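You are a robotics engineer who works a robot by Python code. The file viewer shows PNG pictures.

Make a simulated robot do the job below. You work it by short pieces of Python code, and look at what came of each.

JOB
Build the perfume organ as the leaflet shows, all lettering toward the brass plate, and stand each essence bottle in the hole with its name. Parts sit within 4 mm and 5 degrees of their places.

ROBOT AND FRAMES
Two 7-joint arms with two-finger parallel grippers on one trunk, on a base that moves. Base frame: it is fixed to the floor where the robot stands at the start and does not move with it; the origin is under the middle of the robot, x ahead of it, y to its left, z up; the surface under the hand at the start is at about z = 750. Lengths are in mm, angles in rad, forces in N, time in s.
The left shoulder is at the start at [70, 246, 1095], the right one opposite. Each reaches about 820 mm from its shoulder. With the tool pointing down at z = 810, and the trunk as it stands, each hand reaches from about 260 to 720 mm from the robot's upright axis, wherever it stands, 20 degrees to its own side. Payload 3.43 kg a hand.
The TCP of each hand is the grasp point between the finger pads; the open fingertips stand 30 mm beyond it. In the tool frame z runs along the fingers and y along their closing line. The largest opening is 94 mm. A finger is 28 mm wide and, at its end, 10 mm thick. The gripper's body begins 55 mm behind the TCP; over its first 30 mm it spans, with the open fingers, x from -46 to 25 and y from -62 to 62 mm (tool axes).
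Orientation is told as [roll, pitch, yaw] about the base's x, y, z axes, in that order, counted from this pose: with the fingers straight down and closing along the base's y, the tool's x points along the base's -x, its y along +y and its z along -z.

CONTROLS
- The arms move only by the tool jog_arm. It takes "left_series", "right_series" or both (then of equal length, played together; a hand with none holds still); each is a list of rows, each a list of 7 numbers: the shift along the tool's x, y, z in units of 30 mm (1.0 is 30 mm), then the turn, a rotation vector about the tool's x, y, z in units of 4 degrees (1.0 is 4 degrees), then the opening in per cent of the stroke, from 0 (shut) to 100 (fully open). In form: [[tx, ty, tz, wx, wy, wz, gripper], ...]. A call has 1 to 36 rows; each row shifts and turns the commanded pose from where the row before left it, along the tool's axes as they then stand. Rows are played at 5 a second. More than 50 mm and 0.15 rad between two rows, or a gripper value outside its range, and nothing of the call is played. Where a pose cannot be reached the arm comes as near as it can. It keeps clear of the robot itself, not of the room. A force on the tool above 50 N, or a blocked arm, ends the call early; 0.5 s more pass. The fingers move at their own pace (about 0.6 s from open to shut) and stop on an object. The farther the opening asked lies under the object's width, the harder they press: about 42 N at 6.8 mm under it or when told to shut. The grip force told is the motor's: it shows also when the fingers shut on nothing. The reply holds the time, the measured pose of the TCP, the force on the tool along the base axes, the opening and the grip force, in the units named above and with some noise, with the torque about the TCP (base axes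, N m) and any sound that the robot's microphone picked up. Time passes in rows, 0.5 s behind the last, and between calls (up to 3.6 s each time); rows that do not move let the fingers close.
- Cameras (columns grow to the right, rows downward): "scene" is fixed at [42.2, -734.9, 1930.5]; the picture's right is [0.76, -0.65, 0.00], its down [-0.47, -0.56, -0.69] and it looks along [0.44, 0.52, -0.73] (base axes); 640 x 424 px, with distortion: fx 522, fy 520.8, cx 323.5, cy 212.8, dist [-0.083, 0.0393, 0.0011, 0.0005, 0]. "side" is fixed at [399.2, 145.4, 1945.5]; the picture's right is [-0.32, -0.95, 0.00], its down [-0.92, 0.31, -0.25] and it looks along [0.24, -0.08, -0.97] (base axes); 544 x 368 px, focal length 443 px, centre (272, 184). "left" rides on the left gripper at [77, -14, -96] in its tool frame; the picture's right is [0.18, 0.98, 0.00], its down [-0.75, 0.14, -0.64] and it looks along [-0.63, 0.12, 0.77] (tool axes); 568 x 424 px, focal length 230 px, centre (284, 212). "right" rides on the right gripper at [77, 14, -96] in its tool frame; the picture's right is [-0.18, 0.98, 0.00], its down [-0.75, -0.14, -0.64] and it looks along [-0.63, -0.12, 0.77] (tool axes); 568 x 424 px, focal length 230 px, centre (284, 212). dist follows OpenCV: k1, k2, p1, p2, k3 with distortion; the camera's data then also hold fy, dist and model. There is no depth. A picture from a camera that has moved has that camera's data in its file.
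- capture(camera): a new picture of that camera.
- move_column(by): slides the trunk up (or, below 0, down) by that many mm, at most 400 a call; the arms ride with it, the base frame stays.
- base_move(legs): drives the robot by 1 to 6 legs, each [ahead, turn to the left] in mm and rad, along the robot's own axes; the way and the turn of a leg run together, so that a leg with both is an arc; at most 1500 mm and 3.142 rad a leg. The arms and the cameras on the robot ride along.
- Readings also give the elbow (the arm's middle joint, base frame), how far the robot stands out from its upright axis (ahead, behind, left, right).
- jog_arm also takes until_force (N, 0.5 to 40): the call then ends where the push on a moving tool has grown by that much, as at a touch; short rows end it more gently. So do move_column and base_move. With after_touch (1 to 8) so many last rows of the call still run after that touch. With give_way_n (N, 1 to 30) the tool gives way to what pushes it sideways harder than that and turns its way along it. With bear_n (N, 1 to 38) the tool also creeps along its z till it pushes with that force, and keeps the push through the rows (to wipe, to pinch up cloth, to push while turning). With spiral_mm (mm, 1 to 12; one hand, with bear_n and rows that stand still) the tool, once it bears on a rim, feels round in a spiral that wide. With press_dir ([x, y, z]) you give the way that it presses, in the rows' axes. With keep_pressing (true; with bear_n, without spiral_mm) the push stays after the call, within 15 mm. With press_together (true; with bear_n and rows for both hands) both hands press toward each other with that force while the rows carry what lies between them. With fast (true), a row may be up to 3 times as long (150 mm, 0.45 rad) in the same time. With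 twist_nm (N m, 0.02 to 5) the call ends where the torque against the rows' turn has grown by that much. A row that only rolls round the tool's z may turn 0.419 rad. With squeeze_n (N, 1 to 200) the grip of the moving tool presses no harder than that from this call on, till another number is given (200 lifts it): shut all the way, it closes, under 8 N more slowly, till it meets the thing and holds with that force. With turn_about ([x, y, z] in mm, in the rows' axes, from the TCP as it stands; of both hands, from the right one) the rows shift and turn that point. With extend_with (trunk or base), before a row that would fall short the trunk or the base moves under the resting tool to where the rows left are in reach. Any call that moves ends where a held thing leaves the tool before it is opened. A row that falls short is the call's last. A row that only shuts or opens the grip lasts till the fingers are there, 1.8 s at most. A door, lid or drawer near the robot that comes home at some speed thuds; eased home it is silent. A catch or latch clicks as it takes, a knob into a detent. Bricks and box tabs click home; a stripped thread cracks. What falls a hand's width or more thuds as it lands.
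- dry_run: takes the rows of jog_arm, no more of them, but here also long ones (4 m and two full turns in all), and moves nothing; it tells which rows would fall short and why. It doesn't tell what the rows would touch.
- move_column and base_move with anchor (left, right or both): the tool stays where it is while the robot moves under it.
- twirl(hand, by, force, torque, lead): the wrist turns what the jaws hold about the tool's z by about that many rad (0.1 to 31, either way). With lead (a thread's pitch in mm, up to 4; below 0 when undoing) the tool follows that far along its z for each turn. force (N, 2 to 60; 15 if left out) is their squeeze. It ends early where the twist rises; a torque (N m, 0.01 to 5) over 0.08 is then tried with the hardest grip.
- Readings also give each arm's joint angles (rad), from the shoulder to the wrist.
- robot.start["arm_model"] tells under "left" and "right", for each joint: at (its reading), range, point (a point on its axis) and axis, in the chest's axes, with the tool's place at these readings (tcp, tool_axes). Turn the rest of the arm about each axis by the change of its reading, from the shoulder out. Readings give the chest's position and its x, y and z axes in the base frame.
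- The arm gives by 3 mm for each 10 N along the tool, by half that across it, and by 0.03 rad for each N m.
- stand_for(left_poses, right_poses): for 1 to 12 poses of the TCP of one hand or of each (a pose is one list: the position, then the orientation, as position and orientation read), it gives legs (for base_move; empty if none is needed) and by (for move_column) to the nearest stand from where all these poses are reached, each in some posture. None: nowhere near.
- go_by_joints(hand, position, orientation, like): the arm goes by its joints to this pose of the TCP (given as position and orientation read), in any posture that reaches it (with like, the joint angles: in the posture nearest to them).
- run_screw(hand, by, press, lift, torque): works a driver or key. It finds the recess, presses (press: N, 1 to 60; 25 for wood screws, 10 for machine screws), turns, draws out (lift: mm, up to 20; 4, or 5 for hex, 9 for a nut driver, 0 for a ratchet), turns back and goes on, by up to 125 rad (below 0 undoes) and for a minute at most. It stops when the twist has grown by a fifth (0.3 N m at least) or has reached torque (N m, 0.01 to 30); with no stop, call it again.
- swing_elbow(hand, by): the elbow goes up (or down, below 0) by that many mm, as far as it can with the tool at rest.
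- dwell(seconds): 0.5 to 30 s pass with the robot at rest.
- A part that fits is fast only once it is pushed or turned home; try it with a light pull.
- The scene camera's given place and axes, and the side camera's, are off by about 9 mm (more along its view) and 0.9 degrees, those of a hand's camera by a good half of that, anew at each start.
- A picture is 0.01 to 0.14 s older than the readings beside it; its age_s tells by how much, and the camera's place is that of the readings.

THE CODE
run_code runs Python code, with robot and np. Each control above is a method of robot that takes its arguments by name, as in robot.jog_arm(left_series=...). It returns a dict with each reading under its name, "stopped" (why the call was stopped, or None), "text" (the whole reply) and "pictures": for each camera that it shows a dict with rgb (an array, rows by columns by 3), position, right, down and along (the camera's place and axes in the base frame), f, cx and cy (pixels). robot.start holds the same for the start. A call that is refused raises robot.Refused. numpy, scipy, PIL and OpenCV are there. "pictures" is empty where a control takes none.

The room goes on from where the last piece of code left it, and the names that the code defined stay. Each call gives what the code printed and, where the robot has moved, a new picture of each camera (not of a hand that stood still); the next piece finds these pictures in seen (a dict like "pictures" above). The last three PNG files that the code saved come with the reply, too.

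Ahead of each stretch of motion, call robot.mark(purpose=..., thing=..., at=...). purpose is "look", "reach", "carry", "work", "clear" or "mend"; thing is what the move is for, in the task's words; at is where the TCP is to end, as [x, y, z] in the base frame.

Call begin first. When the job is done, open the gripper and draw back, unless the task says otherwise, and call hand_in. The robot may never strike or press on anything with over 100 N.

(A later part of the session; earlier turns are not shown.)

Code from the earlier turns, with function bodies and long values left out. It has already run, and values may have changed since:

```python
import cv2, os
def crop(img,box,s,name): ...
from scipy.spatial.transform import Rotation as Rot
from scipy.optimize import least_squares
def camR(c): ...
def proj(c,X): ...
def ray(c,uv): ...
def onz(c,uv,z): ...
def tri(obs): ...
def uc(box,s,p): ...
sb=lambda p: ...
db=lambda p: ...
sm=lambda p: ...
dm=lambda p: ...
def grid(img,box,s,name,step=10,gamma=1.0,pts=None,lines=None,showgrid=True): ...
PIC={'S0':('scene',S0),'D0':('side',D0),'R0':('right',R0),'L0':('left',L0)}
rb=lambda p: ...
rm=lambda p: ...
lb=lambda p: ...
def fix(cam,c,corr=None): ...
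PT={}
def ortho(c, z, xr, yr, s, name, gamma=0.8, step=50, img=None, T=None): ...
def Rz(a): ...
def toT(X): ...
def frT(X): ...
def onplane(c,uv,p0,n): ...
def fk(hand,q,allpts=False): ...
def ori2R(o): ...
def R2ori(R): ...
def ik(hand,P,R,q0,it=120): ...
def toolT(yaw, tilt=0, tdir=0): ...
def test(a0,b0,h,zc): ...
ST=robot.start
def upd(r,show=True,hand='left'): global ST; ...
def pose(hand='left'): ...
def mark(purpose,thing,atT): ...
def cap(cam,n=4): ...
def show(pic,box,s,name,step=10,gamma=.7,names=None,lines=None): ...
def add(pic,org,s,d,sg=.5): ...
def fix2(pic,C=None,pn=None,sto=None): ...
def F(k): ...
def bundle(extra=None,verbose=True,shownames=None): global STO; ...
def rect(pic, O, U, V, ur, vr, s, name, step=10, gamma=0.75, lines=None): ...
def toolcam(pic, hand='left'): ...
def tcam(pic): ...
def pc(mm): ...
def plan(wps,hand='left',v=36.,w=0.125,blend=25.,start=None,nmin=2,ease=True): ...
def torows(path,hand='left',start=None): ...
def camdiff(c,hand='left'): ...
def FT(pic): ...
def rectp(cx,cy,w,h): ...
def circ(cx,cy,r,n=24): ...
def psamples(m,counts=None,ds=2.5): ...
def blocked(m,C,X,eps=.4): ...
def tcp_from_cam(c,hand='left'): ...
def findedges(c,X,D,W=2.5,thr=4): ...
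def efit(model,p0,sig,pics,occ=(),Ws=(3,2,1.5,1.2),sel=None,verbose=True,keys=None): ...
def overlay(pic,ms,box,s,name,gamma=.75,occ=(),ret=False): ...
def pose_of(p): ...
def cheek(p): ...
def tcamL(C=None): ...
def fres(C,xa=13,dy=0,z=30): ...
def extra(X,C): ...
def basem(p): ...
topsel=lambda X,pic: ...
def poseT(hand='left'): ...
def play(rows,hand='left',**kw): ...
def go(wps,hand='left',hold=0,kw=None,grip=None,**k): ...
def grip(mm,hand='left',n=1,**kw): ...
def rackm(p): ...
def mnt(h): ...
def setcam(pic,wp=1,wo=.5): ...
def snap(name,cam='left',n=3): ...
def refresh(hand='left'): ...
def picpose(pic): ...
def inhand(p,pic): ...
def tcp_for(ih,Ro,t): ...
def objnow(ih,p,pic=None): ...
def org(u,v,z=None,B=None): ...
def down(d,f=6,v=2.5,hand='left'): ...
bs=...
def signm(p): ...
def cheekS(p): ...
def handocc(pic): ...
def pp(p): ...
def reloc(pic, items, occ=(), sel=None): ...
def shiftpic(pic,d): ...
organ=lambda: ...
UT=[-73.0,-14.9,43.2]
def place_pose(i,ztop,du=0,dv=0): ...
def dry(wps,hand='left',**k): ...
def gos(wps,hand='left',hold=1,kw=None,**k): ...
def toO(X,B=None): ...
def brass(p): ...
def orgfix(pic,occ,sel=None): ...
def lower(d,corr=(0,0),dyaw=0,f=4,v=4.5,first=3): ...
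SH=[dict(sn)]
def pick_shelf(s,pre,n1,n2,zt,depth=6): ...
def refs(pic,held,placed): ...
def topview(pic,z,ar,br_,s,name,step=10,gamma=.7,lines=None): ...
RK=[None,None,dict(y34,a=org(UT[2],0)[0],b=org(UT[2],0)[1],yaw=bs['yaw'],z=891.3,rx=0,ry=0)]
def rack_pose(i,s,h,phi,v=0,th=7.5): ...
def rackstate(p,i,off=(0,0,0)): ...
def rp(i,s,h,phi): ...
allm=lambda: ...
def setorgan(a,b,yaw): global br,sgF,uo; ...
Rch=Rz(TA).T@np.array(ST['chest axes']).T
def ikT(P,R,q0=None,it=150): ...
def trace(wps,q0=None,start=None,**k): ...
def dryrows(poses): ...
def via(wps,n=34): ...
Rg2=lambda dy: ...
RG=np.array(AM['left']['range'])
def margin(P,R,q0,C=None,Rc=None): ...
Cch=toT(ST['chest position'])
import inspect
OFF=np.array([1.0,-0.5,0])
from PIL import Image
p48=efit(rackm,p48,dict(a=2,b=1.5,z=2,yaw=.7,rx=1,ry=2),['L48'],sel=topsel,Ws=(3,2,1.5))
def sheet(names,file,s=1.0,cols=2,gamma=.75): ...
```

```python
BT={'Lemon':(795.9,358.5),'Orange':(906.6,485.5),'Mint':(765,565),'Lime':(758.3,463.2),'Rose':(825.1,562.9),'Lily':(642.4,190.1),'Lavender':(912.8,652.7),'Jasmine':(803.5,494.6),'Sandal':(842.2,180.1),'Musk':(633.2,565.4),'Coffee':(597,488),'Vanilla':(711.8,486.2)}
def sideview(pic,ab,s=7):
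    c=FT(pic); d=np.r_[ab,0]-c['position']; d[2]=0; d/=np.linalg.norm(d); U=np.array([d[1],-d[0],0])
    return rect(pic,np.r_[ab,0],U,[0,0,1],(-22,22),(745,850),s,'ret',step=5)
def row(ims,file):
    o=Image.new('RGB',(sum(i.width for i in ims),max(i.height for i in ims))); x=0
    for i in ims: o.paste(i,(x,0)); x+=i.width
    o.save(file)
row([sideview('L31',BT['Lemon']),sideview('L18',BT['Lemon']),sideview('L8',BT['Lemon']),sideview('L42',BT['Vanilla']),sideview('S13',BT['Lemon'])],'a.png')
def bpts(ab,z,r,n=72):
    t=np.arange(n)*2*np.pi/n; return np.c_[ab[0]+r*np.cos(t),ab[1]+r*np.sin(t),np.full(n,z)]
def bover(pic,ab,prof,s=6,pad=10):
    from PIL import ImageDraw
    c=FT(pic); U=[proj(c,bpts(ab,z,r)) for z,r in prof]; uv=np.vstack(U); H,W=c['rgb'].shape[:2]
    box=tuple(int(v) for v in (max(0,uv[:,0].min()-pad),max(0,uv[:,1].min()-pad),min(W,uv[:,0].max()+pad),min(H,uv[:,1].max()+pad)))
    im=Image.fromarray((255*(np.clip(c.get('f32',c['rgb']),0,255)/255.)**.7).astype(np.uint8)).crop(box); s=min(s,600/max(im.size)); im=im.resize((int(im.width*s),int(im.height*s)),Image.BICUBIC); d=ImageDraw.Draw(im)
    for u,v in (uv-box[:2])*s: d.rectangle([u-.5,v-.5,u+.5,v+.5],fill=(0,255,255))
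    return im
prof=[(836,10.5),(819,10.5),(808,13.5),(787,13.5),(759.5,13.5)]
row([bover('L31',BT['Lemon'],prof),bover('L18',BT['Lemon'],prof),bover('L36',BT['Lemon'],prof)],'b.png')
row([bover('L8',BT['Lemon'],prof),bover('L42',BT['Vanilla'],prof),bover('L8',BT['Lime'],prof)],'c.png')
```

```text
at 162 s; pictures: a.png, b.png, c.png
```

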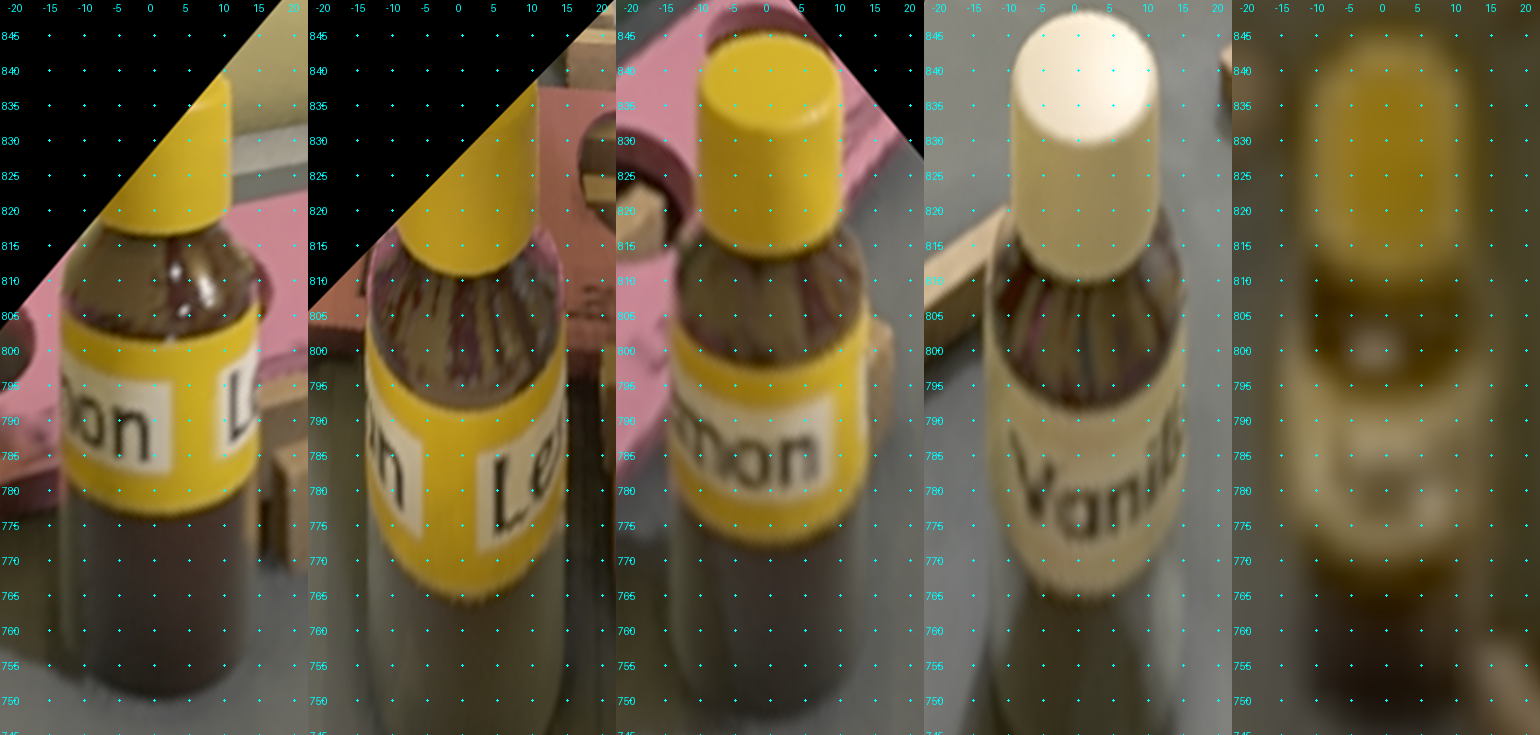

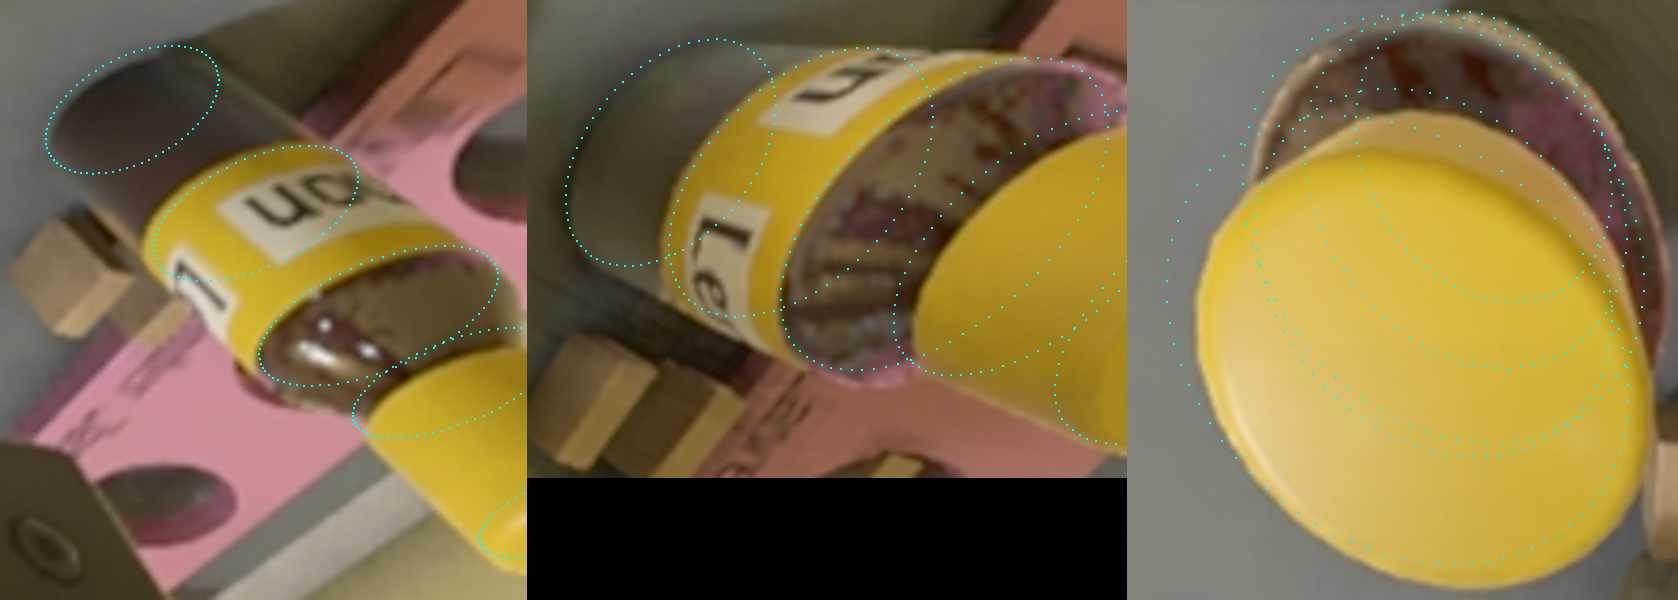

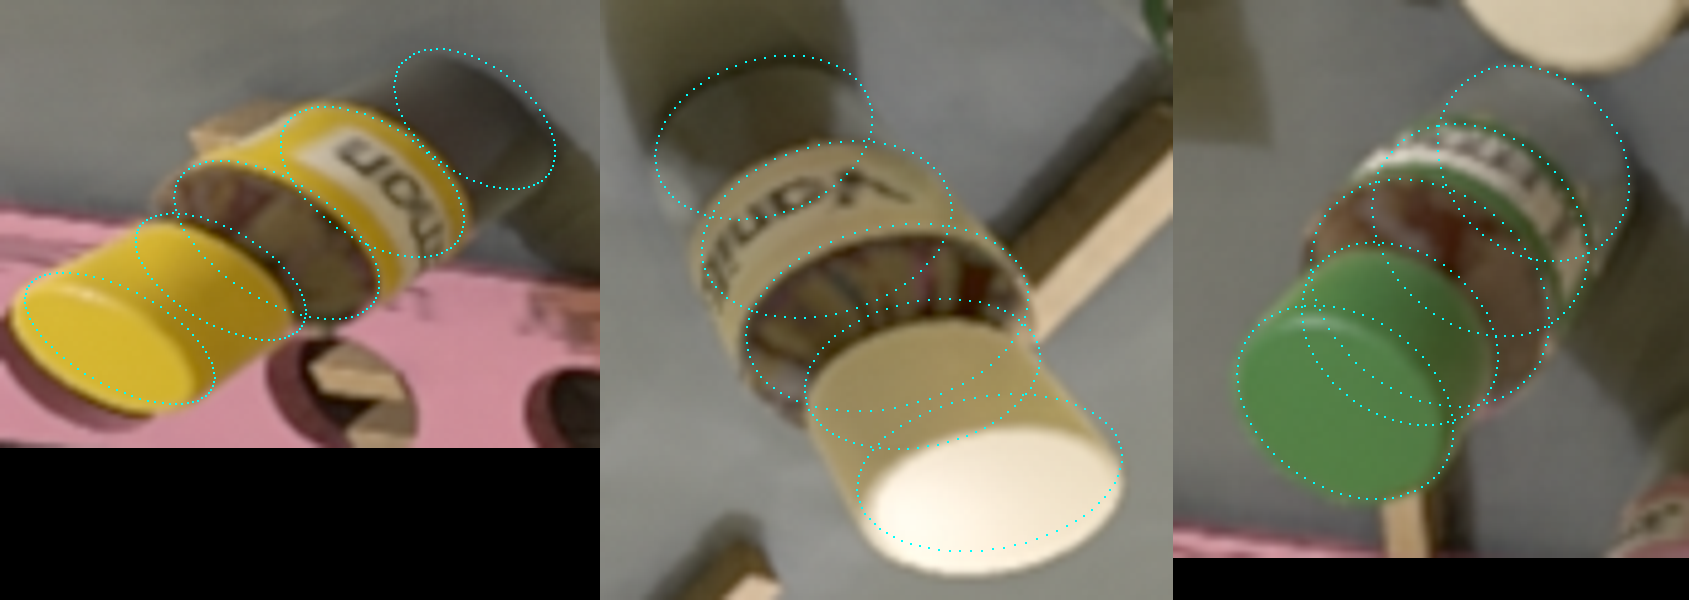

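```python
BS=dict(rb=13.7,rc=10.1,H=79.3,hc=61.5,l0=26,l1=48.5,rl=13.8)
def bot(a,b,z=759.5,**k): return dict(BS,a=a,b=b,z=z,rx=0,ry=0,**k) if not k else {**BS,**dict(a=a,b=b,z=z,rx=0,ry=0),**k}
def bR(p): return Rot.from_euler('xy',[p['rx'],p['ry']],degrees=True).as_matrix()
def bsamp(p,C):
    R=bR(p); t=np.array([p['a'],p['b'],p['z']]); c=(C-t)@R; az=np.arctan2(c[1],c[0]); d=np.hypot(c[0],c[1]); X=[];D=[];K=[]
    def half(r): return np.arccos(min(r/max(d,1e-6),1))
    def arc(r,z,t0,t1,n,k):
        th=az+np.linspace(t0,t1,n); X.append(np.c_[r*np.cos(th),r*np.sin(th),np.full(n,z)]); D.append(np.c_[-np.sin(th),np.cos(th),np.zeros(n)]); K.extend([k]*n)
    def lines(r,z0,z1,n,k):
        for s in(-1,1):
            th=az+s*half(r); X.append(np.c_[np.full(n,r*np.cos(th)),np.full(n,r*np.sin(th)),np.linspace(z0,z1,n)]); D.append(np.tile([0,0,1.],(n,1))); K.extend([k]*n)
    h=half(p['rc'])
    arc(p['rc']-.35,p['H']-.35,h,2*np.pi-h,22,'top'); lines(p['rc'],p['hc']+1,p['H']-2,8,'cs'); arc(p['rc'],p['hc'],-h*.9,h*.9,14,'cb')
    h=half(p['rl'])
    arc(p['rl'],p['l1'],-h*.85,h*.85,14,'l1'); arc(p['rl'],p['l0'],-h*.85,h*.85,14,'l0'); lines(p['rl'],p['l0']+1,p['l1']-1,8,'ls'); lines(p['rb'],3,p['l0']-2,8,'bs'); arc(p['rb']-.5,.5,-h*.85,h*.85,12,'bb')
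    return np.vstack(X)@R.T+t,np.vstack(D)@R.T,np.array(K)
def bprisms(p):
    R=bR(p); t=np.array([p['a'],p['b'],p['z']]); th=np.arange(24)*np.pi/12; u=np.c_[np.cos(th),np.sin(th)]
    return [dict(loops=[u*p['rc']],z0=p['hc'],z1=p['H'],R=R,t=t),dict(loops=[u*p['rb']],z0=0,z1=52,R=R,t=t)]
def bdata(p,pic,W,occ=(),kinds=None):
    c=FT(pic); X,D,K=bsamp(p,c['position']); vis=(X-c['position'])@c['along']>20
    capm=bprisms(p)[0]; vis&=~(blocked(capm,c['position'],X)&~np.isin(K,['top','cs','cb']))
    for o in list(occ)+handocc(pic): vis&=~blocked(o,c['position'],X)
    if kinds: vis&=np.isin(K,kinds)
    i=np.where(vis)[0]
    if len(i)==0: return None
    e,n,w=findedges(c,X[i],D[i],W); k=w>0
    if k.sum()<4: return None
    dens=np.minimum(1,np.linalg.norm(proj(c,X[i]+D[i]*2)-proj(c,X[i]),axis=1)/2.)
    return (c,i[k],e[k],n[k],(w*np.sqrt(dens))[k]*(1 if PIC[pic][0] in('left','right') else .6),pic)
def bfit(p0,sig,pics,occ=(),Ws=(4,2.5,1.5,1.2),verbose=True,kinds=None):
    p=dict(p0); ks=list(sig); s=None
    for W in Ws:
        data=[d for d in (bdata(p,pic,W*(1 if PIC[pic][0] in('left','right') else .6),occ,kinds) for pic in pics) if d]
        def res(x,parts=False):
            q=dict(p);q.update(zip(ks,x))
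            r=[((proj(c,bsamp(q,c['position'])[0][i])-e)*n).sum(1)*w/.5 for c,i,e,n,w,_ in data]
            if parts: return r
            return np.concatenate(r+[np.array([(q[k]-p0[k])/sig[k] for k in ks])])
        s=least_squares(res,[p[k] for k in ks],loss='cauchy',f_scale=1,max_nfev=15); p.update(zip(ks,map(float,s.x)))
    sd=np.sqrt(np.diag(np.linalg.pinv(s.jac.T@s.jac)))
    if verbose: print(' '.join(f'{k}={p[k]:.2f}({d:.2f})' for k,d in zip(ks,sd)),'|',[(d[5],len(r),round(float(np.median(np.abs(r))*.5),2)) for d,r in zip(data,res(s.x,True)) if len(r)])
    return p
def bshow(pic,p,s=7,pad=12,mx=600,dots=True):
    from PIL import ImageDraw
    c=FT(pic); X=bsamp(p,c['position'])[0]; uv=proj(c,X); H,W=c['rgb'].shape[:2]
    box=tuple(int(v) for v in (max(0,uv[:,0].min()-pad),max(0,uv[:,1].min()-pad),min(W,uv[:,0].max()+pad),min(H,uv[:,1].max()+pad)))
    im=Image.fromarray((255*(np.clip(c.get('f32',c['rgb']),0,255)/255.)**.7).astype(np.uint8)).crop(box); s=min(s,mx/max(im.size)); im=im.resize((int(im.width*s),int(im.height*s)),Image.BICUBIC); d=ImageDraw.Draw(im)
    if dots:
        for u,v in (uv-box[:2])*s: d.rectangle([u-.6,v-.6,u+.6,v+.6],fill=(0,255,255))
    return im
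shape=dict(rb=1,rc=1,H=2,hc=2,l0=2,l1=2,rl=1)
pl=bfit(bot(796.3,358),dict(a=2,b=2,**shape),['L31','L18','L8','L7','L36','L35','L30','L2','L23','L27','S13','D6'])
pv=bfit(bot(711.8,486.2),dict(a=2,b=2,**shape),['L42','L43','L7','L8','S13','D6'])
pg=bfit(bot(758.3,463.2),dict(a=2,b=2,**shape),['L42','L7','L8','S13','D6'])
row([bshow('L31',pl),bshow('L8',pl),bshow('L42',pv)],'a.png')
```

```text
a=796.83(0.03) b=357.90(0.02) rb=14.10(0.03) rc=10.55(0.03) H=78.61(0.09) hc=61.38(0.06) l0=26.39(0.09) l1=49.04(0.07) rl=14.36(0.03) | [('L31', 82, 0.48), ('L18', 91, 0.22), ('L8', 117, 0.31), ('L7', 113, 0.32), ('L36', 98, 0.39), ('L35', 112, 0.3), ('L30', 119, 0.19), ('L2', 93, 0.41), ('L23', 85, 0.25), ('L27', 75, 0.35), ('S13', 115, 0.1), ('D6', 117, 0.07)]
a=711.53(0.04) b=486.18(0.05) rb=13.72(0.08) rc=10.53(0.05) H=80.27(0.20) hc=62.84(0.27) l0=26.23(0.15) l1=48.66(0.14) rl=13.58(0.07) | [('L42', 99, 0.26), ('L43', 38, 0.25), ('L7', 111, 0.34), ('L8', 119, 0.28), ('S13', 85, 0.08), ('D6', 112, 0.05)]
a=757.68(0.09) b=464.17(0.08) rb=13.28(0.10) rc=10.33(0.09) H=79.95(0.33) hc=63.34(0.52) l0=28.16(0.39) l1=49.22(0.38) rl=13.57(0.11) | [('L42', 41, 0.21), ('L7', 117, 0.24), ('L8', 111, 0.21), ('S13', 84, 0.06), ('D6', 88, 0.06)]
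at 162 s; pictures: a.png
```

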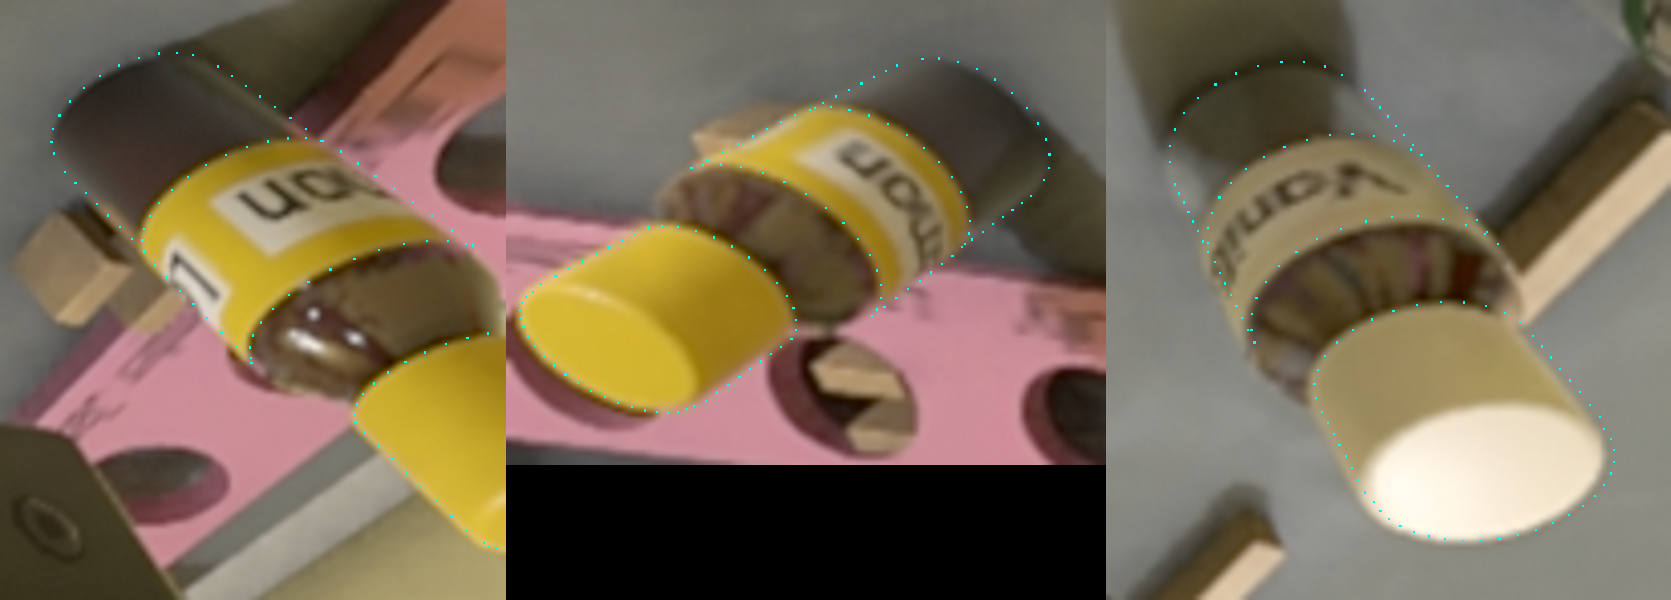

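```python
for pic,p in (('L8',pl),('L18',pl),('L30',pl),('L35',pl),('L36',pl),('L42',pv),('L8',pv),('L8',pg)):
    bfit(bot(p['a'],p['b']),dict(a=2,b=2,rb=.7,rc=.7,H=1,hc=1,l0=1,l1=1,rl=.7),[pic])
BS.update(rb=13.5,rc=10.25,H=79.3,hc=62,l0=26.3,l1=48.8,rl=13.7)
B={}
for k,ab in BT.items():
    print(k,end=' ')
    p=bot(*ab); occ=[m for k2,ab2 in BT.items() if k2!=k and np.hypot(*np.subtract(ab,ab2))<130 for m in bprisms(bot(*ab2))]
    pics=['S13','D6'] if k not in('Musk','Coffee') else ['S0','D6']
    B[k]=bfit(p,dict(a=3,b=3),pics,occ=occ,kinds=['top','cs','cb','l0','l1','ls'])
row([bshow('D6',B[k],s=8,pad=5) for k in list(B)[:6]],'a.png'); row([bshow('D6',B[k],s=8,pad=5) for k in list(B)[6:]],'b.png')
print(RG, Cch, Rch)
```

```text
a=797.04(0.21) b=357.12(0.29) rb=14.17(0.20) rc=10.53(0.09) H=78.49(0.27) hc=60.94(0.31) l0=25.49(0.40) l1=48.42(0.34) rl=14.18(0.13) | [('L8', 114, 0.13)]
a=796.74(0.27) b=357.98(0.04) rb=14.00(0.09) rc=10.48(0.08) H=79.30(1.00) hc=61.45(0.28) l0=26.44(0.39) l1=48.97(0.32) rl=14.24(0.07) | [('L18', 92, 0.15)]
a=797.48(0.28) b=357.61(0.14) rb=14.31(0.15) rc=10.54(0.09) H=78.11(0.25) hc=60.80(0.30) l0=25.45(0.39) l1=48.48(0.34) rl=14.28(0.15) | [('L30', 120, 0.17)]
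a=796.89(0.15) b=358.16(0.19) rb=14.27(0.21) rc=10.67(0.13) H=78.80(1.19) hc=62.60(1.90) l0=25.81(1.02) l1=42.94(2.63) rl=13.50(0.20) | [('L35', 121, 0.15)]
a=797.22(0.06) b=357.86(0.18) rb=14.26(0.18) rc=10.51(0.12) H=79.16(0.56) hc=61.84(0.77) l0=26.14(0.96) l1=48.40(0.89) rl=13.72(0.17) | [('L36', 115, 0.11)]
a=710.33(0.22) b=485.78(0.31) rb=14.00(0.22) rc=10.67(0.07) H=78.81(0.38) hc=61.82(0.44) l0=26.50(0.59) l1=49.41(0.51) rl=14.33(0.12) | [('L42', 120, 0.1)]
a=711.88(0.14) b=485.83(0.16) rb=14.14(0.17) rc=10.65(0.09) H=78.74(0.75) hc=61.34(0.78) l0=26.14(0.92) l1=51.84(1.18) rl=14.33(0.14) | [('L8', 120, 0.17)]
a=758.25(0.26) b=463.52(0.20) rb=14.01(0.19) rc=10.21(0.13) H=78.91(0.55) hc=61.27(0.64) l0=26.42(0.77) l1=43.35(0.75) rl=13.69(0.17) | [('L8', 119, 0.16)]
Lemon a=795.57(0.56) b=357.42(0.55) | [('S13', 92, 0.1), ('D6', 91, 0.09)]
Orange a=906.14(0.59) b=485.22(0.58) | [('S13', 67, 0.09), ('D6', 94, 0.06)]
Mint a=767.01(0.62) b=565.55(0.66) | [('S13', 63, 0.06), ('D6', 90, 0.06)]
Lime a=757.32(0.68) b=462.80(0.71) | [('S13', 76, 0.07), ('D6', 87, 0.05)]
Rose a=825.48(0.66) b=564.25(0.68) | [('S13', 50, 0.1), ('D6', 82, 0.11)]
Lily a=642.49(0.49) b=190.29(0.55) | [('S13', 84, 0.05), ('D6', 64, 0.06)]
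Lavender a=911.78(0.67) b=652.54(0.70) | [('S13', 60, 0.08), ('D6', 77, 0.05)]
Jasmine a=802.37(0.58) b=494.05(0.59) | [('S13', 78, 0.08), ('D6', 89, 0.06)]
Sandal a=841.51(0.57) b=179.51(0.53) | [('S13', 88, 0.08), ('D6', 88, 0.06)]
Musk a=632.75(0.51) b=565.72(0.57) | [('S0', 85, 0.06), ('D6', 88, 0.05)]
Coffee a=595.53(0.55) b=487.43(0.63) | [('S0', 69, 0.08), ('D6', 90, 0.06)]
Vanilla a=711.15(0.52) b=485.31(0.58) | [('S13', 88, 0.08), ('D6', 90, 0.07)]
[[-1.15  2.97]
 [-0.4   2.57]
 [-2.57  2.57]
 [ 0.03  2.51]
 [-2.86  2.86]
 [-2.86  2.86]
 [-3.    3.  ]] [ 101.56  269.97 1245.1 ] [[ 0.57  0.82 -0.  ]
 [-0.82  0.57 -0.  ]
 [-0.    0.    1.  ]]
at 162 s; pictures: a.png, b.png
```

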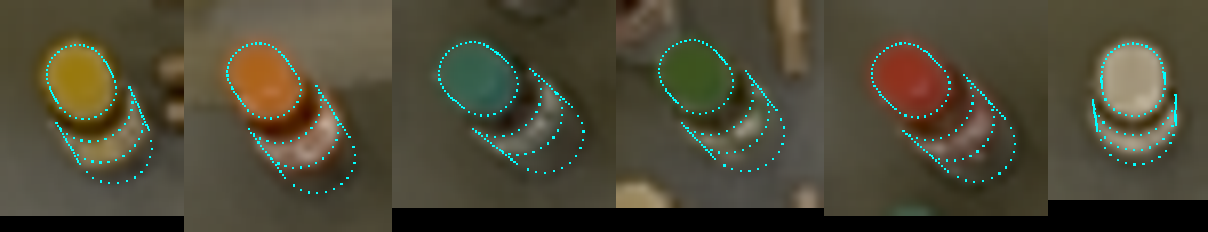

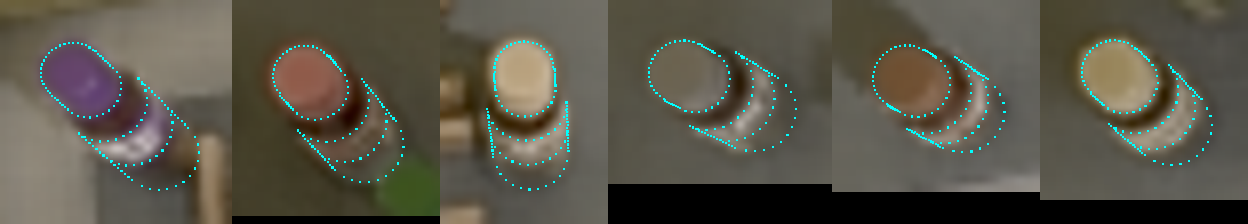

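```python
BS.update(rb=14.0,rc=10.5,H=78.9,hc=61.4,l0=26.2,l1=48.8,rl=14.2)
for k in B: B[k]=bot(B[k]['a']+.6,B[k]['b']+.4)
def unwrap(pic,p,s=2.4,zs=3.2,lab=True,gam=.7,arr=False):
    from PIL import ImageDraw
    c=FT(pic); R=bR(p); t=np.array([p['a'],p['b'],p['z']]); cl=(c['position']-t)@R; az=np.arctan2(cl[1],cl[0]); d=np.hypot(*cl[:2])
    th=np.radians((np.arange(int(360*s))+.5)/s); z=51-(np.arange(int(27*zs))+.5)/zs
    TH,Z=np.meshgrid(th,z); X=np.stack([p['rl']*np.cos(TH),p['rl']*np.sin(TH),Z],-1).reshape(-1,3)@R.T+t
    uv=proj(c,X)-.5; uv[(X-c['position'])@c['along']<10]=-10
    o=cv2.remap(c.get('f32',c['rgb']).astype(np.float32),uv[:,0].reshape(TH.shape).astype(np.float32),uv[:,1].reshape(TH.shape).astype(np.float32),cv2.INTER_CUBIC)
    m=np.cos(TH-az)>p['rl']/d+.1; o[~m]=0
    if arr: return o,m
    im=Image.fromarray((255*(np.clip(o,0,255)/255)**gam).astype(np.uint8)); dr=ImageDraw.Draw(im)
    for a in range(0,360,10):
        dr.line([(a*s,im.height-(8 if a%30==0 else 4)),(a*s,im.height)],fill=(0,255,255))
        if a%30==0: dr.text((a*s+2,im.height-18),str(a),fill=(0,255,255))
    dr.text((2,2),pic,fill=(255,255,0)); return im
def col(ims,file):
    o=Image.new('RGB',(max(i.width for i in ims),sum(i.height+2 for i in ims))); y=0
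    for i in ims: o.paste(i,(0,y)); y+=i.height+2
    o.save(file)
def seenin(k,top=4):
    p=B[k]; X=np.array([p['a'],p['b'],797.]); out=[]
    for pic in PIC:
        if PIC[pic][0]!='left' or pic.startswith('_'): continue
        c=FT(pic); d=c['position']-X
        if -d@c['along']<20: continue
        uv=proj(c,X)[0]
        if not(8<uv[0]<560 and 8<uv[1]<260): continue
        if any(blocked(o,c['position'],X[None])[0] for o in handocc(pic)): continue
        out.append((round(np.hypot(*d[:2])/np.linalg.norm(d)**2*1000,2),pic))
    return sorted(out)[::-1][:top]
for k in B: print(k,seenin(k,7))
def uw(k,pics):
    ims=[]
    for pic in pics:
        p=bfit(B[k],dict(a=1.5,b=1.5),[pic],verbose=False) if PIC[pic][0]=='left' else B[k]
        ims.append(unwrap(pic,p))
    return ims
col(uw('Lemon',['L18','L31','L8','L27','S13','D6']),'a.png')
```

```text
Lemon [(np.float64(5.43), 'L28'), (np.float64(5.43), 'L27'), (np.float64(5.02), 'L23'), (np.float64(5.0), 'L24'), (np.float64(4.52), 'L18'), (np.float64(4.51), 'L19'), (np.float64(4.33), 'L32')]
Orange []
Mint [(np.float64(3.92), 'L43'), (np.float64(3.77), 'L44'), (np.float64(2.55), 'L9'), (np.float64(1.24), 'L7'), (np.float64(0.93), 'L42')]
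Lime [(np.float64(3.07), 'L30'), (np.float64(2.46), 'L8'), (np.float64(2.45), 'L9'), (np.float64(1.06), 'L7')]
Rose [(np.float64(1.62), 'L7')]
Lily [(np.float64(3.18), 'L26'), (np.float64(2.6), 'L11'), (np.float64(2.14), 'L12'), (np.float64(2.13), 'L5'), (np.float64(2.04), 'L10'), (np.float64(1.64), 'L2'), (np.float64(1.07), 'L45')]
Lavender []
Jasmine [(np.float64(2.8), 'L9'), (np.float64(1.38), 'L7')]
Sandal [(np.float64(2.57), 'L4'), (np.float64(2.57), 'L3'), (np.float64(2.24), 'L20'), (np.float64(2.08), 'L12'), (np.float64(1.89), 'L2'), (np.float64(1.68), 'L45'), (np.float64(1.57), 'L1')]
Musk [(np.float64(3.13), 'L42')]
Coffee [(np.float64(1.58), 'L0')]
Vanilla [(np.float64(3.03), 'L42'), (np.float64(1.32), 'L8'), (np.float64(1.31), 'L9'), (np.float64(0.43), 'L7')]
at 162 s; pictures: a.png
```

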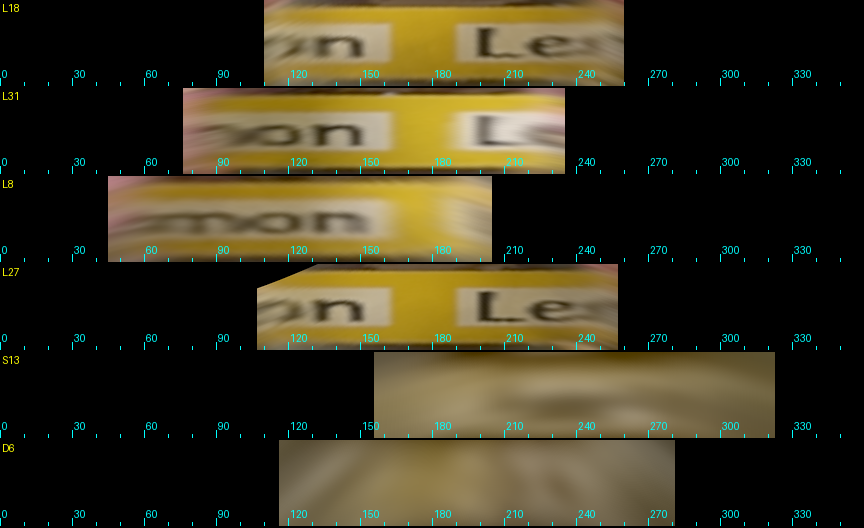

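```python
def tag(ims,k):
    from PIL import ImageDraw
    for im in ims: ImageDraw.Draw(im).text((2,14),k,fill=(255,255,255))
    return ims
L=[]
for k,pics in (('Mint',['L43','L9','L7']),('Lime',['L30','L8','L42']),('Rose',['L7','S13','D6']),('Jasmine',['L9','L42','L7','S13'])): L+=tag(uw(k,pics),k)
col(L,'a.png'); L=[]
for k,pics in (('Lily',['L26','L11','L12','L5']),('Sandal',['L4','L20','L12']),('Musk',['L42','L0']),('Coffee',['L0','D6']),('Vanilla',['L42','L43'])): L+=tag(uw(k,pics),k)
col(L,'b.png'); L=[]
for k,pics in (('Orange',['S13','D6']),('Lavender',['S13','D6'])): L+=tag(uw(k,pics),k)
col(L,'c.png')
```

```text
at 162 s; pictures: a.png, b.png, c.png
```

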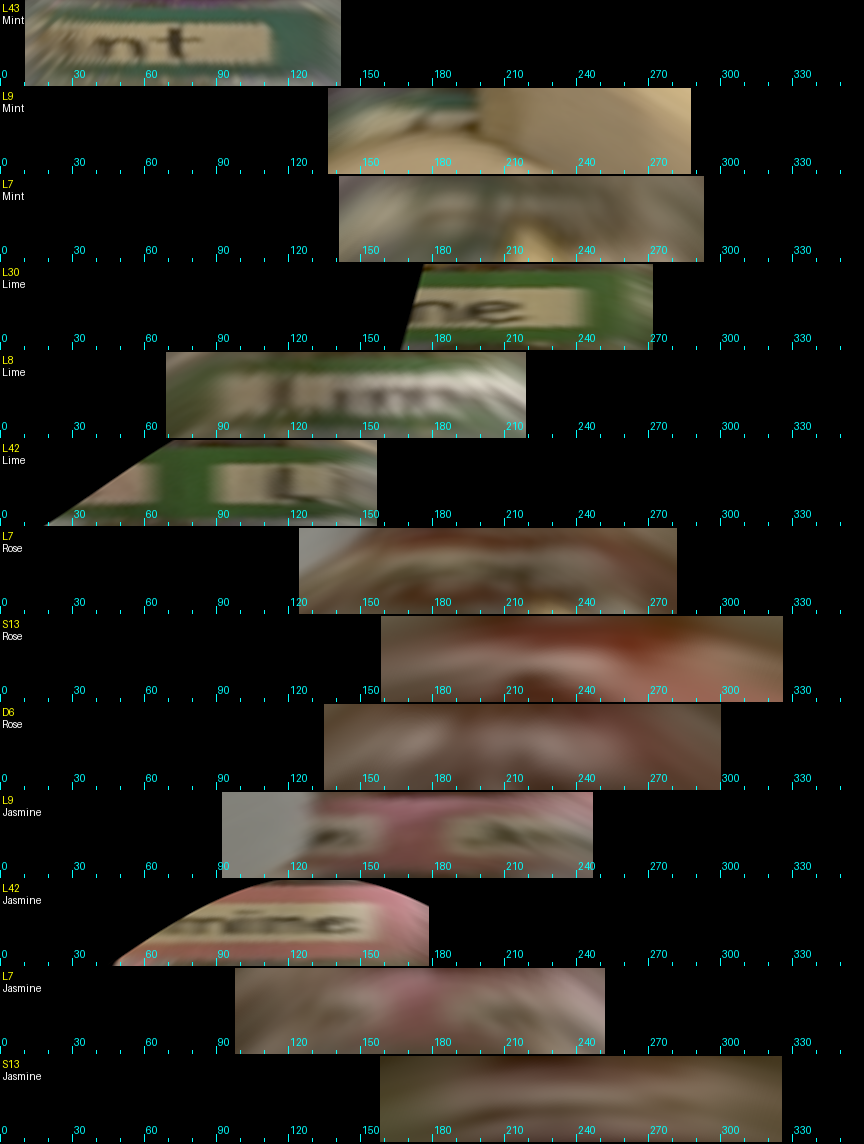

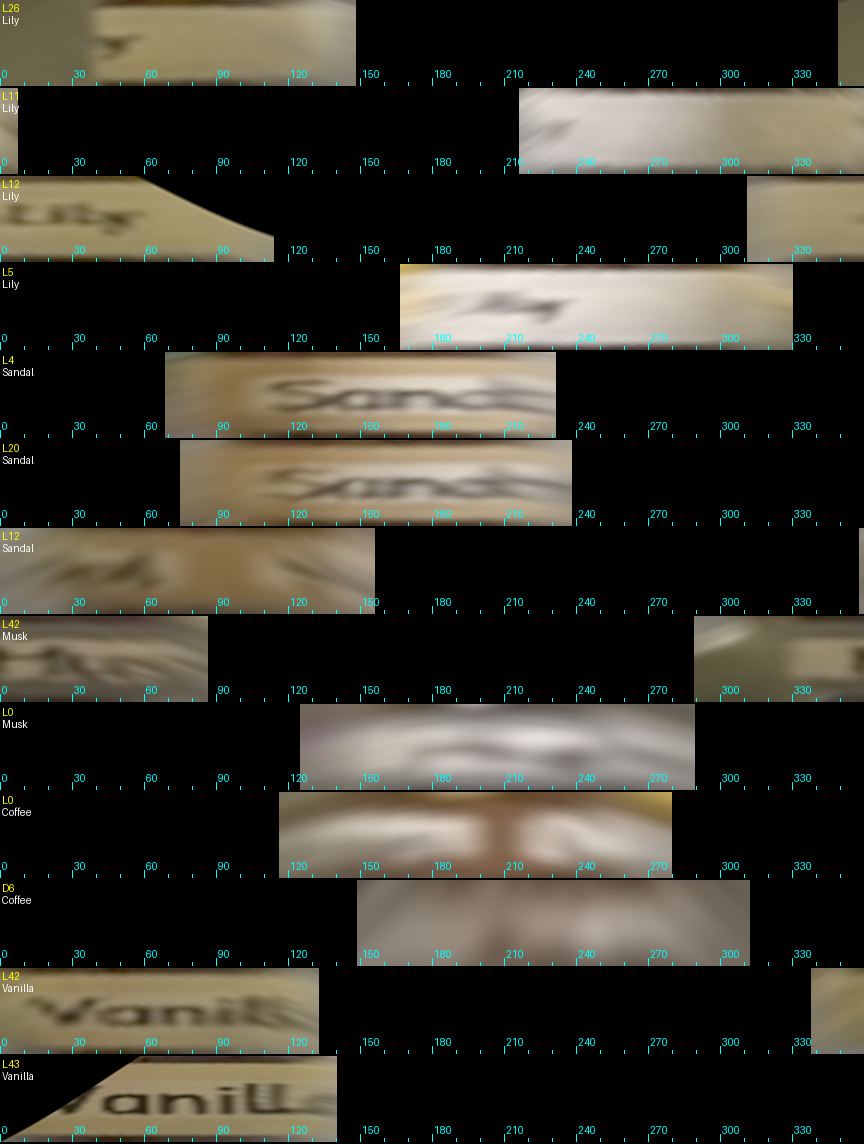

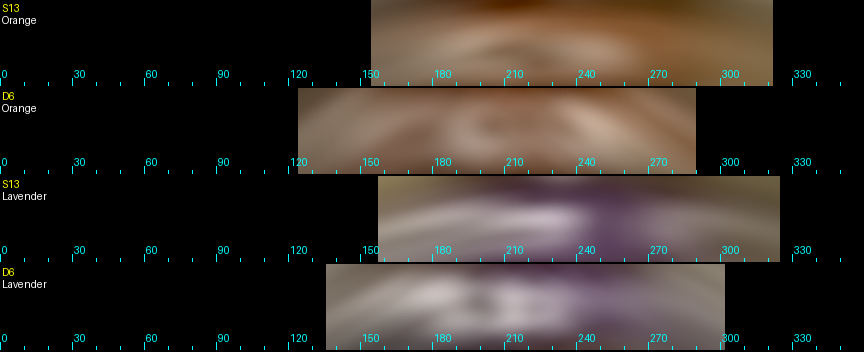

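```python
AZ=dict(Lemon=86.5,Orange=15,Mint=37,Lime=166.5,Rose=4,Lily=31,Lavender=165,Jasmine=81,Sandal=179,Musk=45.5,Coffee=117,Vanilla=78)
RK[0]=dict(p48,a=org(UT[0]+.8,0,0)[0],b=org(UT[0]+.8,0,0)[1],z=821.5,rx=0,ry=0,yaw=bs['yaw'])
ZS=[796.2,831.2,866.2]; GH=92.
names=list(BT); HOLE={k:(2-i//4,[75,25,-25,-75][i%4]) for i,k in enumerate(names)}
def holeP(k):
    i,v=HOLE[k]; R,t=pose_of(RK[i]); return t+R@[RK[i]['ho'],v,0]
for k in names: print(k,holeP(k).round(1),end='; ')
print()
q0=np.array(ST['left_joint angles']); qa=np.array(PIC['L8'][1]['q']); print(q0,qa, PIC['L18'][1]['q'],PIC['L16'][1]['q'],PIC['L6'][1]['q'])
import time; t0=time.time()
for dz in (0,-75,-150):
    print('trunk',dz); C=Cch+[0,0,dz]
    for k in ['Orange','Rose','Sandal','Coffee','Musk','Lily','Lemon']:
        P=[B[k]['a'],B[k]['b'],759.5+GH]; print('  ',k,[margin(P,toolT(y),np.r_[PIC['L18'][1]['q'][:6],PIC['L18'][1]['q'][6]-np.radians(y+90)],C)[0] for y in(-90,-45,0,45)])
    for k in ['Lemon','Lime','Sandal','Vanilla']:
        P=holeP(k); P[2]=ZS[HOLE[k][0]]+GH+35; print('   hole',k,[margin(P,toolT(y),np.r_[q0[:6],q0[6]-np.radians(y+90)],C)[0] for y in(-90,-45,0,45)])
print(time.time()-t0)
```

```text
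Lemon [612.1  49.3 891.8]; Orange [610.2  -0.7 891.8]; Mint [608.4 -50.6 891.8]; Lime [ 606.5 -100.6  891.8]; Rose [554.1  51.5 856.8]; Lily [552.2   1.5 856.8]; Lavender [550.3 -48.5 856.8]; Jasmine [548.4 -98.4 856.8]; Sandal [496.5  53.6 821.5]; Musk [494.6   3.7 821.5]; Coffee [492.7 -46.3 821.5]; Vanilla [490.9 -96.3 821.5]; 
[ 1.98 -0.24  0.28  1.61 -0.85 -0.61  0.79] [ 2.64  0.64 -1.31  1.71  0.74 -0.9  -0.54] [2.494, 0.421, -0.654, 1.934, 0.367, -0.543, -1.321] [2.414, -0.182, -0.257, 1.566, 0.67, -1.072, -0.675] [2.157, -0.211, -0.063, 1.201, 0.506, -1.126, 1.265]
trunk 0
   Orange [0.575, 0.576, 0.576, -1.981]
   Rose [0.969, 1.054, 1.055, -2.032]
   Sandal [1.056, 1.056, 1.056, -1.172]
   Coffee [0.364, 0.364, 0.364, -0.063]
   Musk [0.163, 0.617, 0.617, -0.183]
   Lily [0.542, 0.542, 0.542, None]
   Lemon [1.002, 1.002, 1.002, -1.44]
   hole Lemon [0.595, 0.595, 0.097, 0.166]
   hole Lime [1.05, 1.05, -0.814, -0.052]
   hole Sandal [0.396, 0.396, 0.173, 0.173]
   hole Vanilla [0.965, 0.964, -0.031, 0.081]
trunk -75
   Orange [0.822, 0.823, 0.823, -1.939]
   Rose [0.873, 1.209, 1.209, -1.885]
   Sandal [0.904, 0.904, 0.904, -1.003]
   Coffee [0.146, 0.222, 0.222, -1.503]
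   Musk [0.231, 0.487, 0.487, -1.741]
   Lily [0.409, 0.409, 0.409, -0.58]
   Lemon [0.85, 0.85, 0.85, -1.353]
   hole Lemon [0.576, 0.576, 0.032, 0.136]
   hole Lime [1.052, 1.052, -0.272, 0.157]
   hole Sandal [0.317, 0.317, 0.114, 0.313]
   hole Vanilla [0.895, 0.895, -0.046, 0.305]
trunk -150
   Orange [0.929, 0.929, 0.929, -1.765]
   Rose [0.872, 1.122, 1.121, -1.773]
   Sandal [0.763, 0.763, 0.763, -0.741]
   Coffee [0.139, 0.139, 0.138, -1.497]
   Musk [0.322, 0.413, 0.413, -1.681]
   Lily [0.334, 0.334, 0.334, -0.566]
   Lemon [0.721, 0.721, 0.721, -1.279]
   hole Lemon [0.615, 0.615, -0.051, 0.283]
   hole Lime [0.998, 0.998, -0.207, 0.225]
   hole Sandal [0.301, 0.301, 0.042, 0.301]
   hole Vanilla [0.879, 0.88, -0.059, 0.409]
14.832393407821655
at 162 s; pictures: none, as the robot has not moved
```

```python
def boxpts(x,y,z,n=(3,3,3)):
    return np.array([[a,b,c] for a in np.linspace(*x,n[0]) for b in np.linspace(*y,n[1]) for c in np.linspace(*z,n[2])])
def handpts(w):
    h=w/2; o=[]
    for s in(-1,1):
        o.append(boxpts((-14,14),(s*h,s*(h+10.5)),(2,30),(5,2,4))); o.append(boxpts((-15,15),(s*(h-1.7),s*(h+15.5)),(-55,2),(3,2,5)))
    o.append(boxpts((-46,25),(-48,48),(-120,-55),(5,6,3))); o.append(boxpts((25,100),(-45,25),(-125,-72),(5,5,3)))
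    o.append(boxpts((-42,42),(-42,42),(-240,-120),(3,3,4)))
    return np.vstack(o)
def botpts(ih):
    th=np.arange(12)*np.pi/6; X=np.vstack([np.c_[14*np.cos(th),14*np.sin(th),np.full(12,z)] for z in(0,17,34,52)]+[[[0,0,0]]]); return X@ih[0].T+ih[1]
def bbox(m): L=m['loops'][0]; return (np.r_[L.min(0),m['z0']],np.r_[L.max(0),m['z1']],m['R'],m['t'])
def obst(skip=()):
    Ro=Rz(np.radians(bs['yaw'])); t0=org(0,0,0); o={}
    for i in range(3):
        o['rack%d'%i]=(np.array([UT[i]-25,-131,750]),np.array([UT[i]+26,131,RK[i]['z']]),Ro,t0)
        for s in(-1,1): o['ten%d%d'%(i,s)]=(np.array([UT[i]-7,s*112-5,750]),np.array([UT[i]+7,s*112+5,RK[i]['z']+8]),Ro,t0)
    o['sign']=(np.array([84,-132,750]),np.array([100,132,942]),Ro,t0)
    for s in(-1,1): o['post%d'%s]=(np.array([73,s*112-5,750]),np.array([100,s*112+5,925]),Ro,t0)
    o['base']=(np.array([-120,-140,700]),np.array([120,140,777]),Ro,t0)
    I=np.eye(3);Z=np.zeros(3)
    o['leaf']=(np.array([755,-450,700]),np.array([982,-20,1015]),I,Z); o['wallB']=(np.array([982,-900,0]),np.array([1100,900,2000]),I,Z); o['wallL']=(np.array([-500,718,0]),np.array([1100,900,2000]),I,Z)
    for k,p in B.items():
        if k not in skip: o[k]=p
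    return o
def dists(X,o):
    if isinstance(o,dict):
        r=np.hypot(X[:,0]-o['a'],X[:,1]-o['b']); z=X[:,2]-o['z']
        return min(np.hypot(np.maximum(0,r-10.5),np.maximum(0,z-79)).min(),np.hypot(np.maximum(0,r-14),np.maximum(0,z-56)).min())
    lo,hi,R,t=o; x=(X-t)@R; return np.linalg.norm(np.maximum(0,np.maximum(lo-x,x-hi)),axis=1).min()
def clearance(wps,ih=None,skip=(),lim=22,start=None,**k):
    pa=plan(wps,start=start,**k); P0,R0=poseT() if start is None else start; pa=[(P0,R0,pa[0][2])]+pa; fine=[]
    for (p,r,g),(p2,r2,g2) in zip(pa[:-1],pa[1:]):
        for f in(0,.25,.5,.75): fine.append((p+(p2-p)*f,r@Rot.from_rotvec(Rot.from_matrix(r.T@r2).as_rotvec()*f).as_matrix(),g+(g2-g)*f))
    fine+=[pa[-1]]*8; O=obst(skip); best={}; Pf=P0.copy()
    for j,(p,r,g) in enumerate(fine):
        Pf=Pf+(p-Pf)*.3
        X=handpts(21 if ih is not None else g*.94)
        if ih is not None: X=np.vstack([X,botpts(ih)])
        X=np.vstack([X@r.T+p,X@r.T+Pf])
        for n,o in O.items():
            d=dists(X,o)
            if d<best.get(n,(1e9,))[0]: best[n]=(round(float(d),1),round(j/4,1))
    print('rows',len(pa)-1,'near:',{n:v for n,v in sorted(best.items(),key=lambda t:t[1]) if v[0]<lim})
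def gripP(k,up=0): return np.array([B[k]['a'],B[k]['b'],B[k]['z']+GH+up])
P,R0=poseT()
Rg=toolT(-3)
wps=[(P+R0@[0,-2,-14],R0,53),(P+R0@[0,-4,-70],R0,53),([545,40,1000],toolT(-75,5,0),46),([680,220,990],toolT(-35),40),(gripP('Lemon',75),Rg,40),(gripP('Lemon',35),Rg,40),(gripP('Lemon'),Rg,40)]
clearance(wps,v=36,blend=18); dry(wps,v=36,blend=18)
print(organ()[-1].keys(), [ (bbox(m)[0].round(),bbox(m)[1].round()) for m in organ()])
```

```text
rows 23 near: {'rack1': (0.0, 0.0), 'rack0': (2.1, 0.0), 'Lemon': (8.5, 24.8)}
dry 23 every row is in reach
dict_keys(['loops', 'z0', 'z1', 'R', 't']) [(array([-102.,    0.,   -5.]), array([102., 146.,   5.])), (array([-102.,    0.,   -5.]), array([102., 146.,   5.])), (array([-125.,    0.,   -3.]), array([125.,  73.,   3.]))]
at 162 s; pictures: scene, side
```

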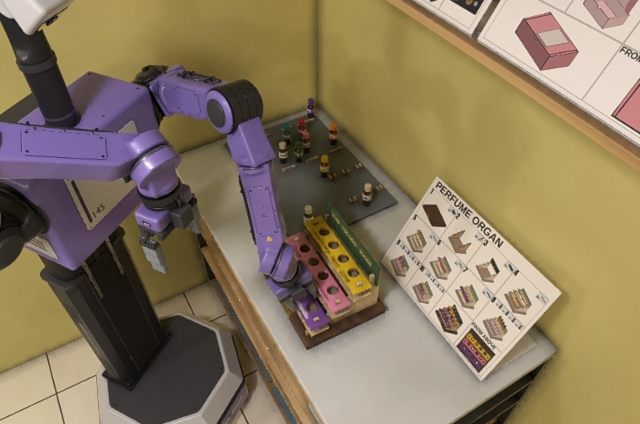

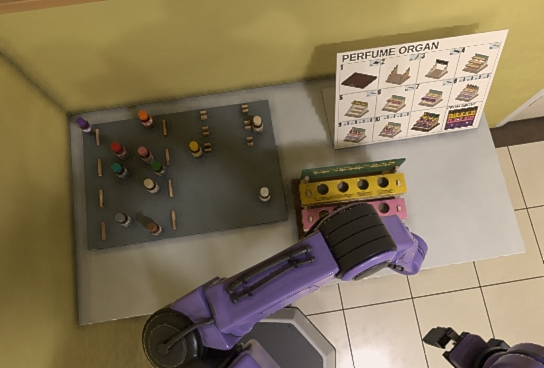

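```python
P,R0=poseT()
mark('clear','purple rack',P+R0@[0,-4,-70])
gos([(P+R0@[0,-2,-14],R0,53),(P+R0@[0,-4,-70],R0,53)],v=18,blend=6,hold=0)
snap('L49')
p49=efit(rackm,RK[0],dict(a=2,b=1.5,z=2,yaw=.7,rx=1,ry=2),['L49'],sel=topsel,Ws=(3,2,1.5)); rackstate(p49,0)
for i in(1,2):
    q=efit(rackm,RK[i],dict(a=2,b=1.5,z=2,yaw=.7,rx=1,ry=2),['L49'],sel=topsel,Ws=(3,2,1.5)); rackstate(q,i)
overlay('L49',[rackm(p49),rackm(RK[1]),rackm(RK[2])],(150,0,568,300),2.6,'o.png')
```

```text
dry 6 every row is in reach
t=163.8 stop=None | left T=[449.87 -67.87 917.2 ] oriT=[ 16.1    0.74 -91.14] F_T=[-0.39 -0.07  0.1 ] M_T=[-0.01 -0.02 -0.01] w=53.4 gf=0.0 q=[ 2.18 -0.21  0.4   1.74 -0.77 -0.7   0.8 ]
    left joints allow a turn about the tool's z of: [4.189, -0.524]
   est [450.54 -67.36 917.34] [ 16.06   0.72 -91.07] read-cam [-2.26 -1.74 -0.46]
a=486.29(0.28) b=-20.98(0.17) z=823.65(0.73) yaw=-1.75(0.13) rx=0.89(0.30) ry=-3.37(0.60) | [('L49', 236, 0.16)]
s,v,h [-0.08  0.18  2.57] dyaw 0.4 rx 0.89 phi 3.37
a=546.31(0.46) b=-23.32(0.16) z=857.11(0.50) yaw=-2.21(0.41) rx=-0.06(0.39) ry=1.09(0.27) | [('L49', 164, 0.17)]
s,v,h [ 1.31 -0.03  1.01] dyaw -0.06 rx -0.06 phi -1.09
a=603.50(0.57) b=-25.28(0.16) z=892.06(0.33) yaw=-2.03(0.31) rx=0.09(0.18) ry=-0.57(0.13) | [('L49', 222, 0.13)]
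s,v,h [0.65 0.17 0.96] dyaw 0.12 rx 0.09 phi 0.57
at 164 s; pictures: scene, left, side, o.png
```

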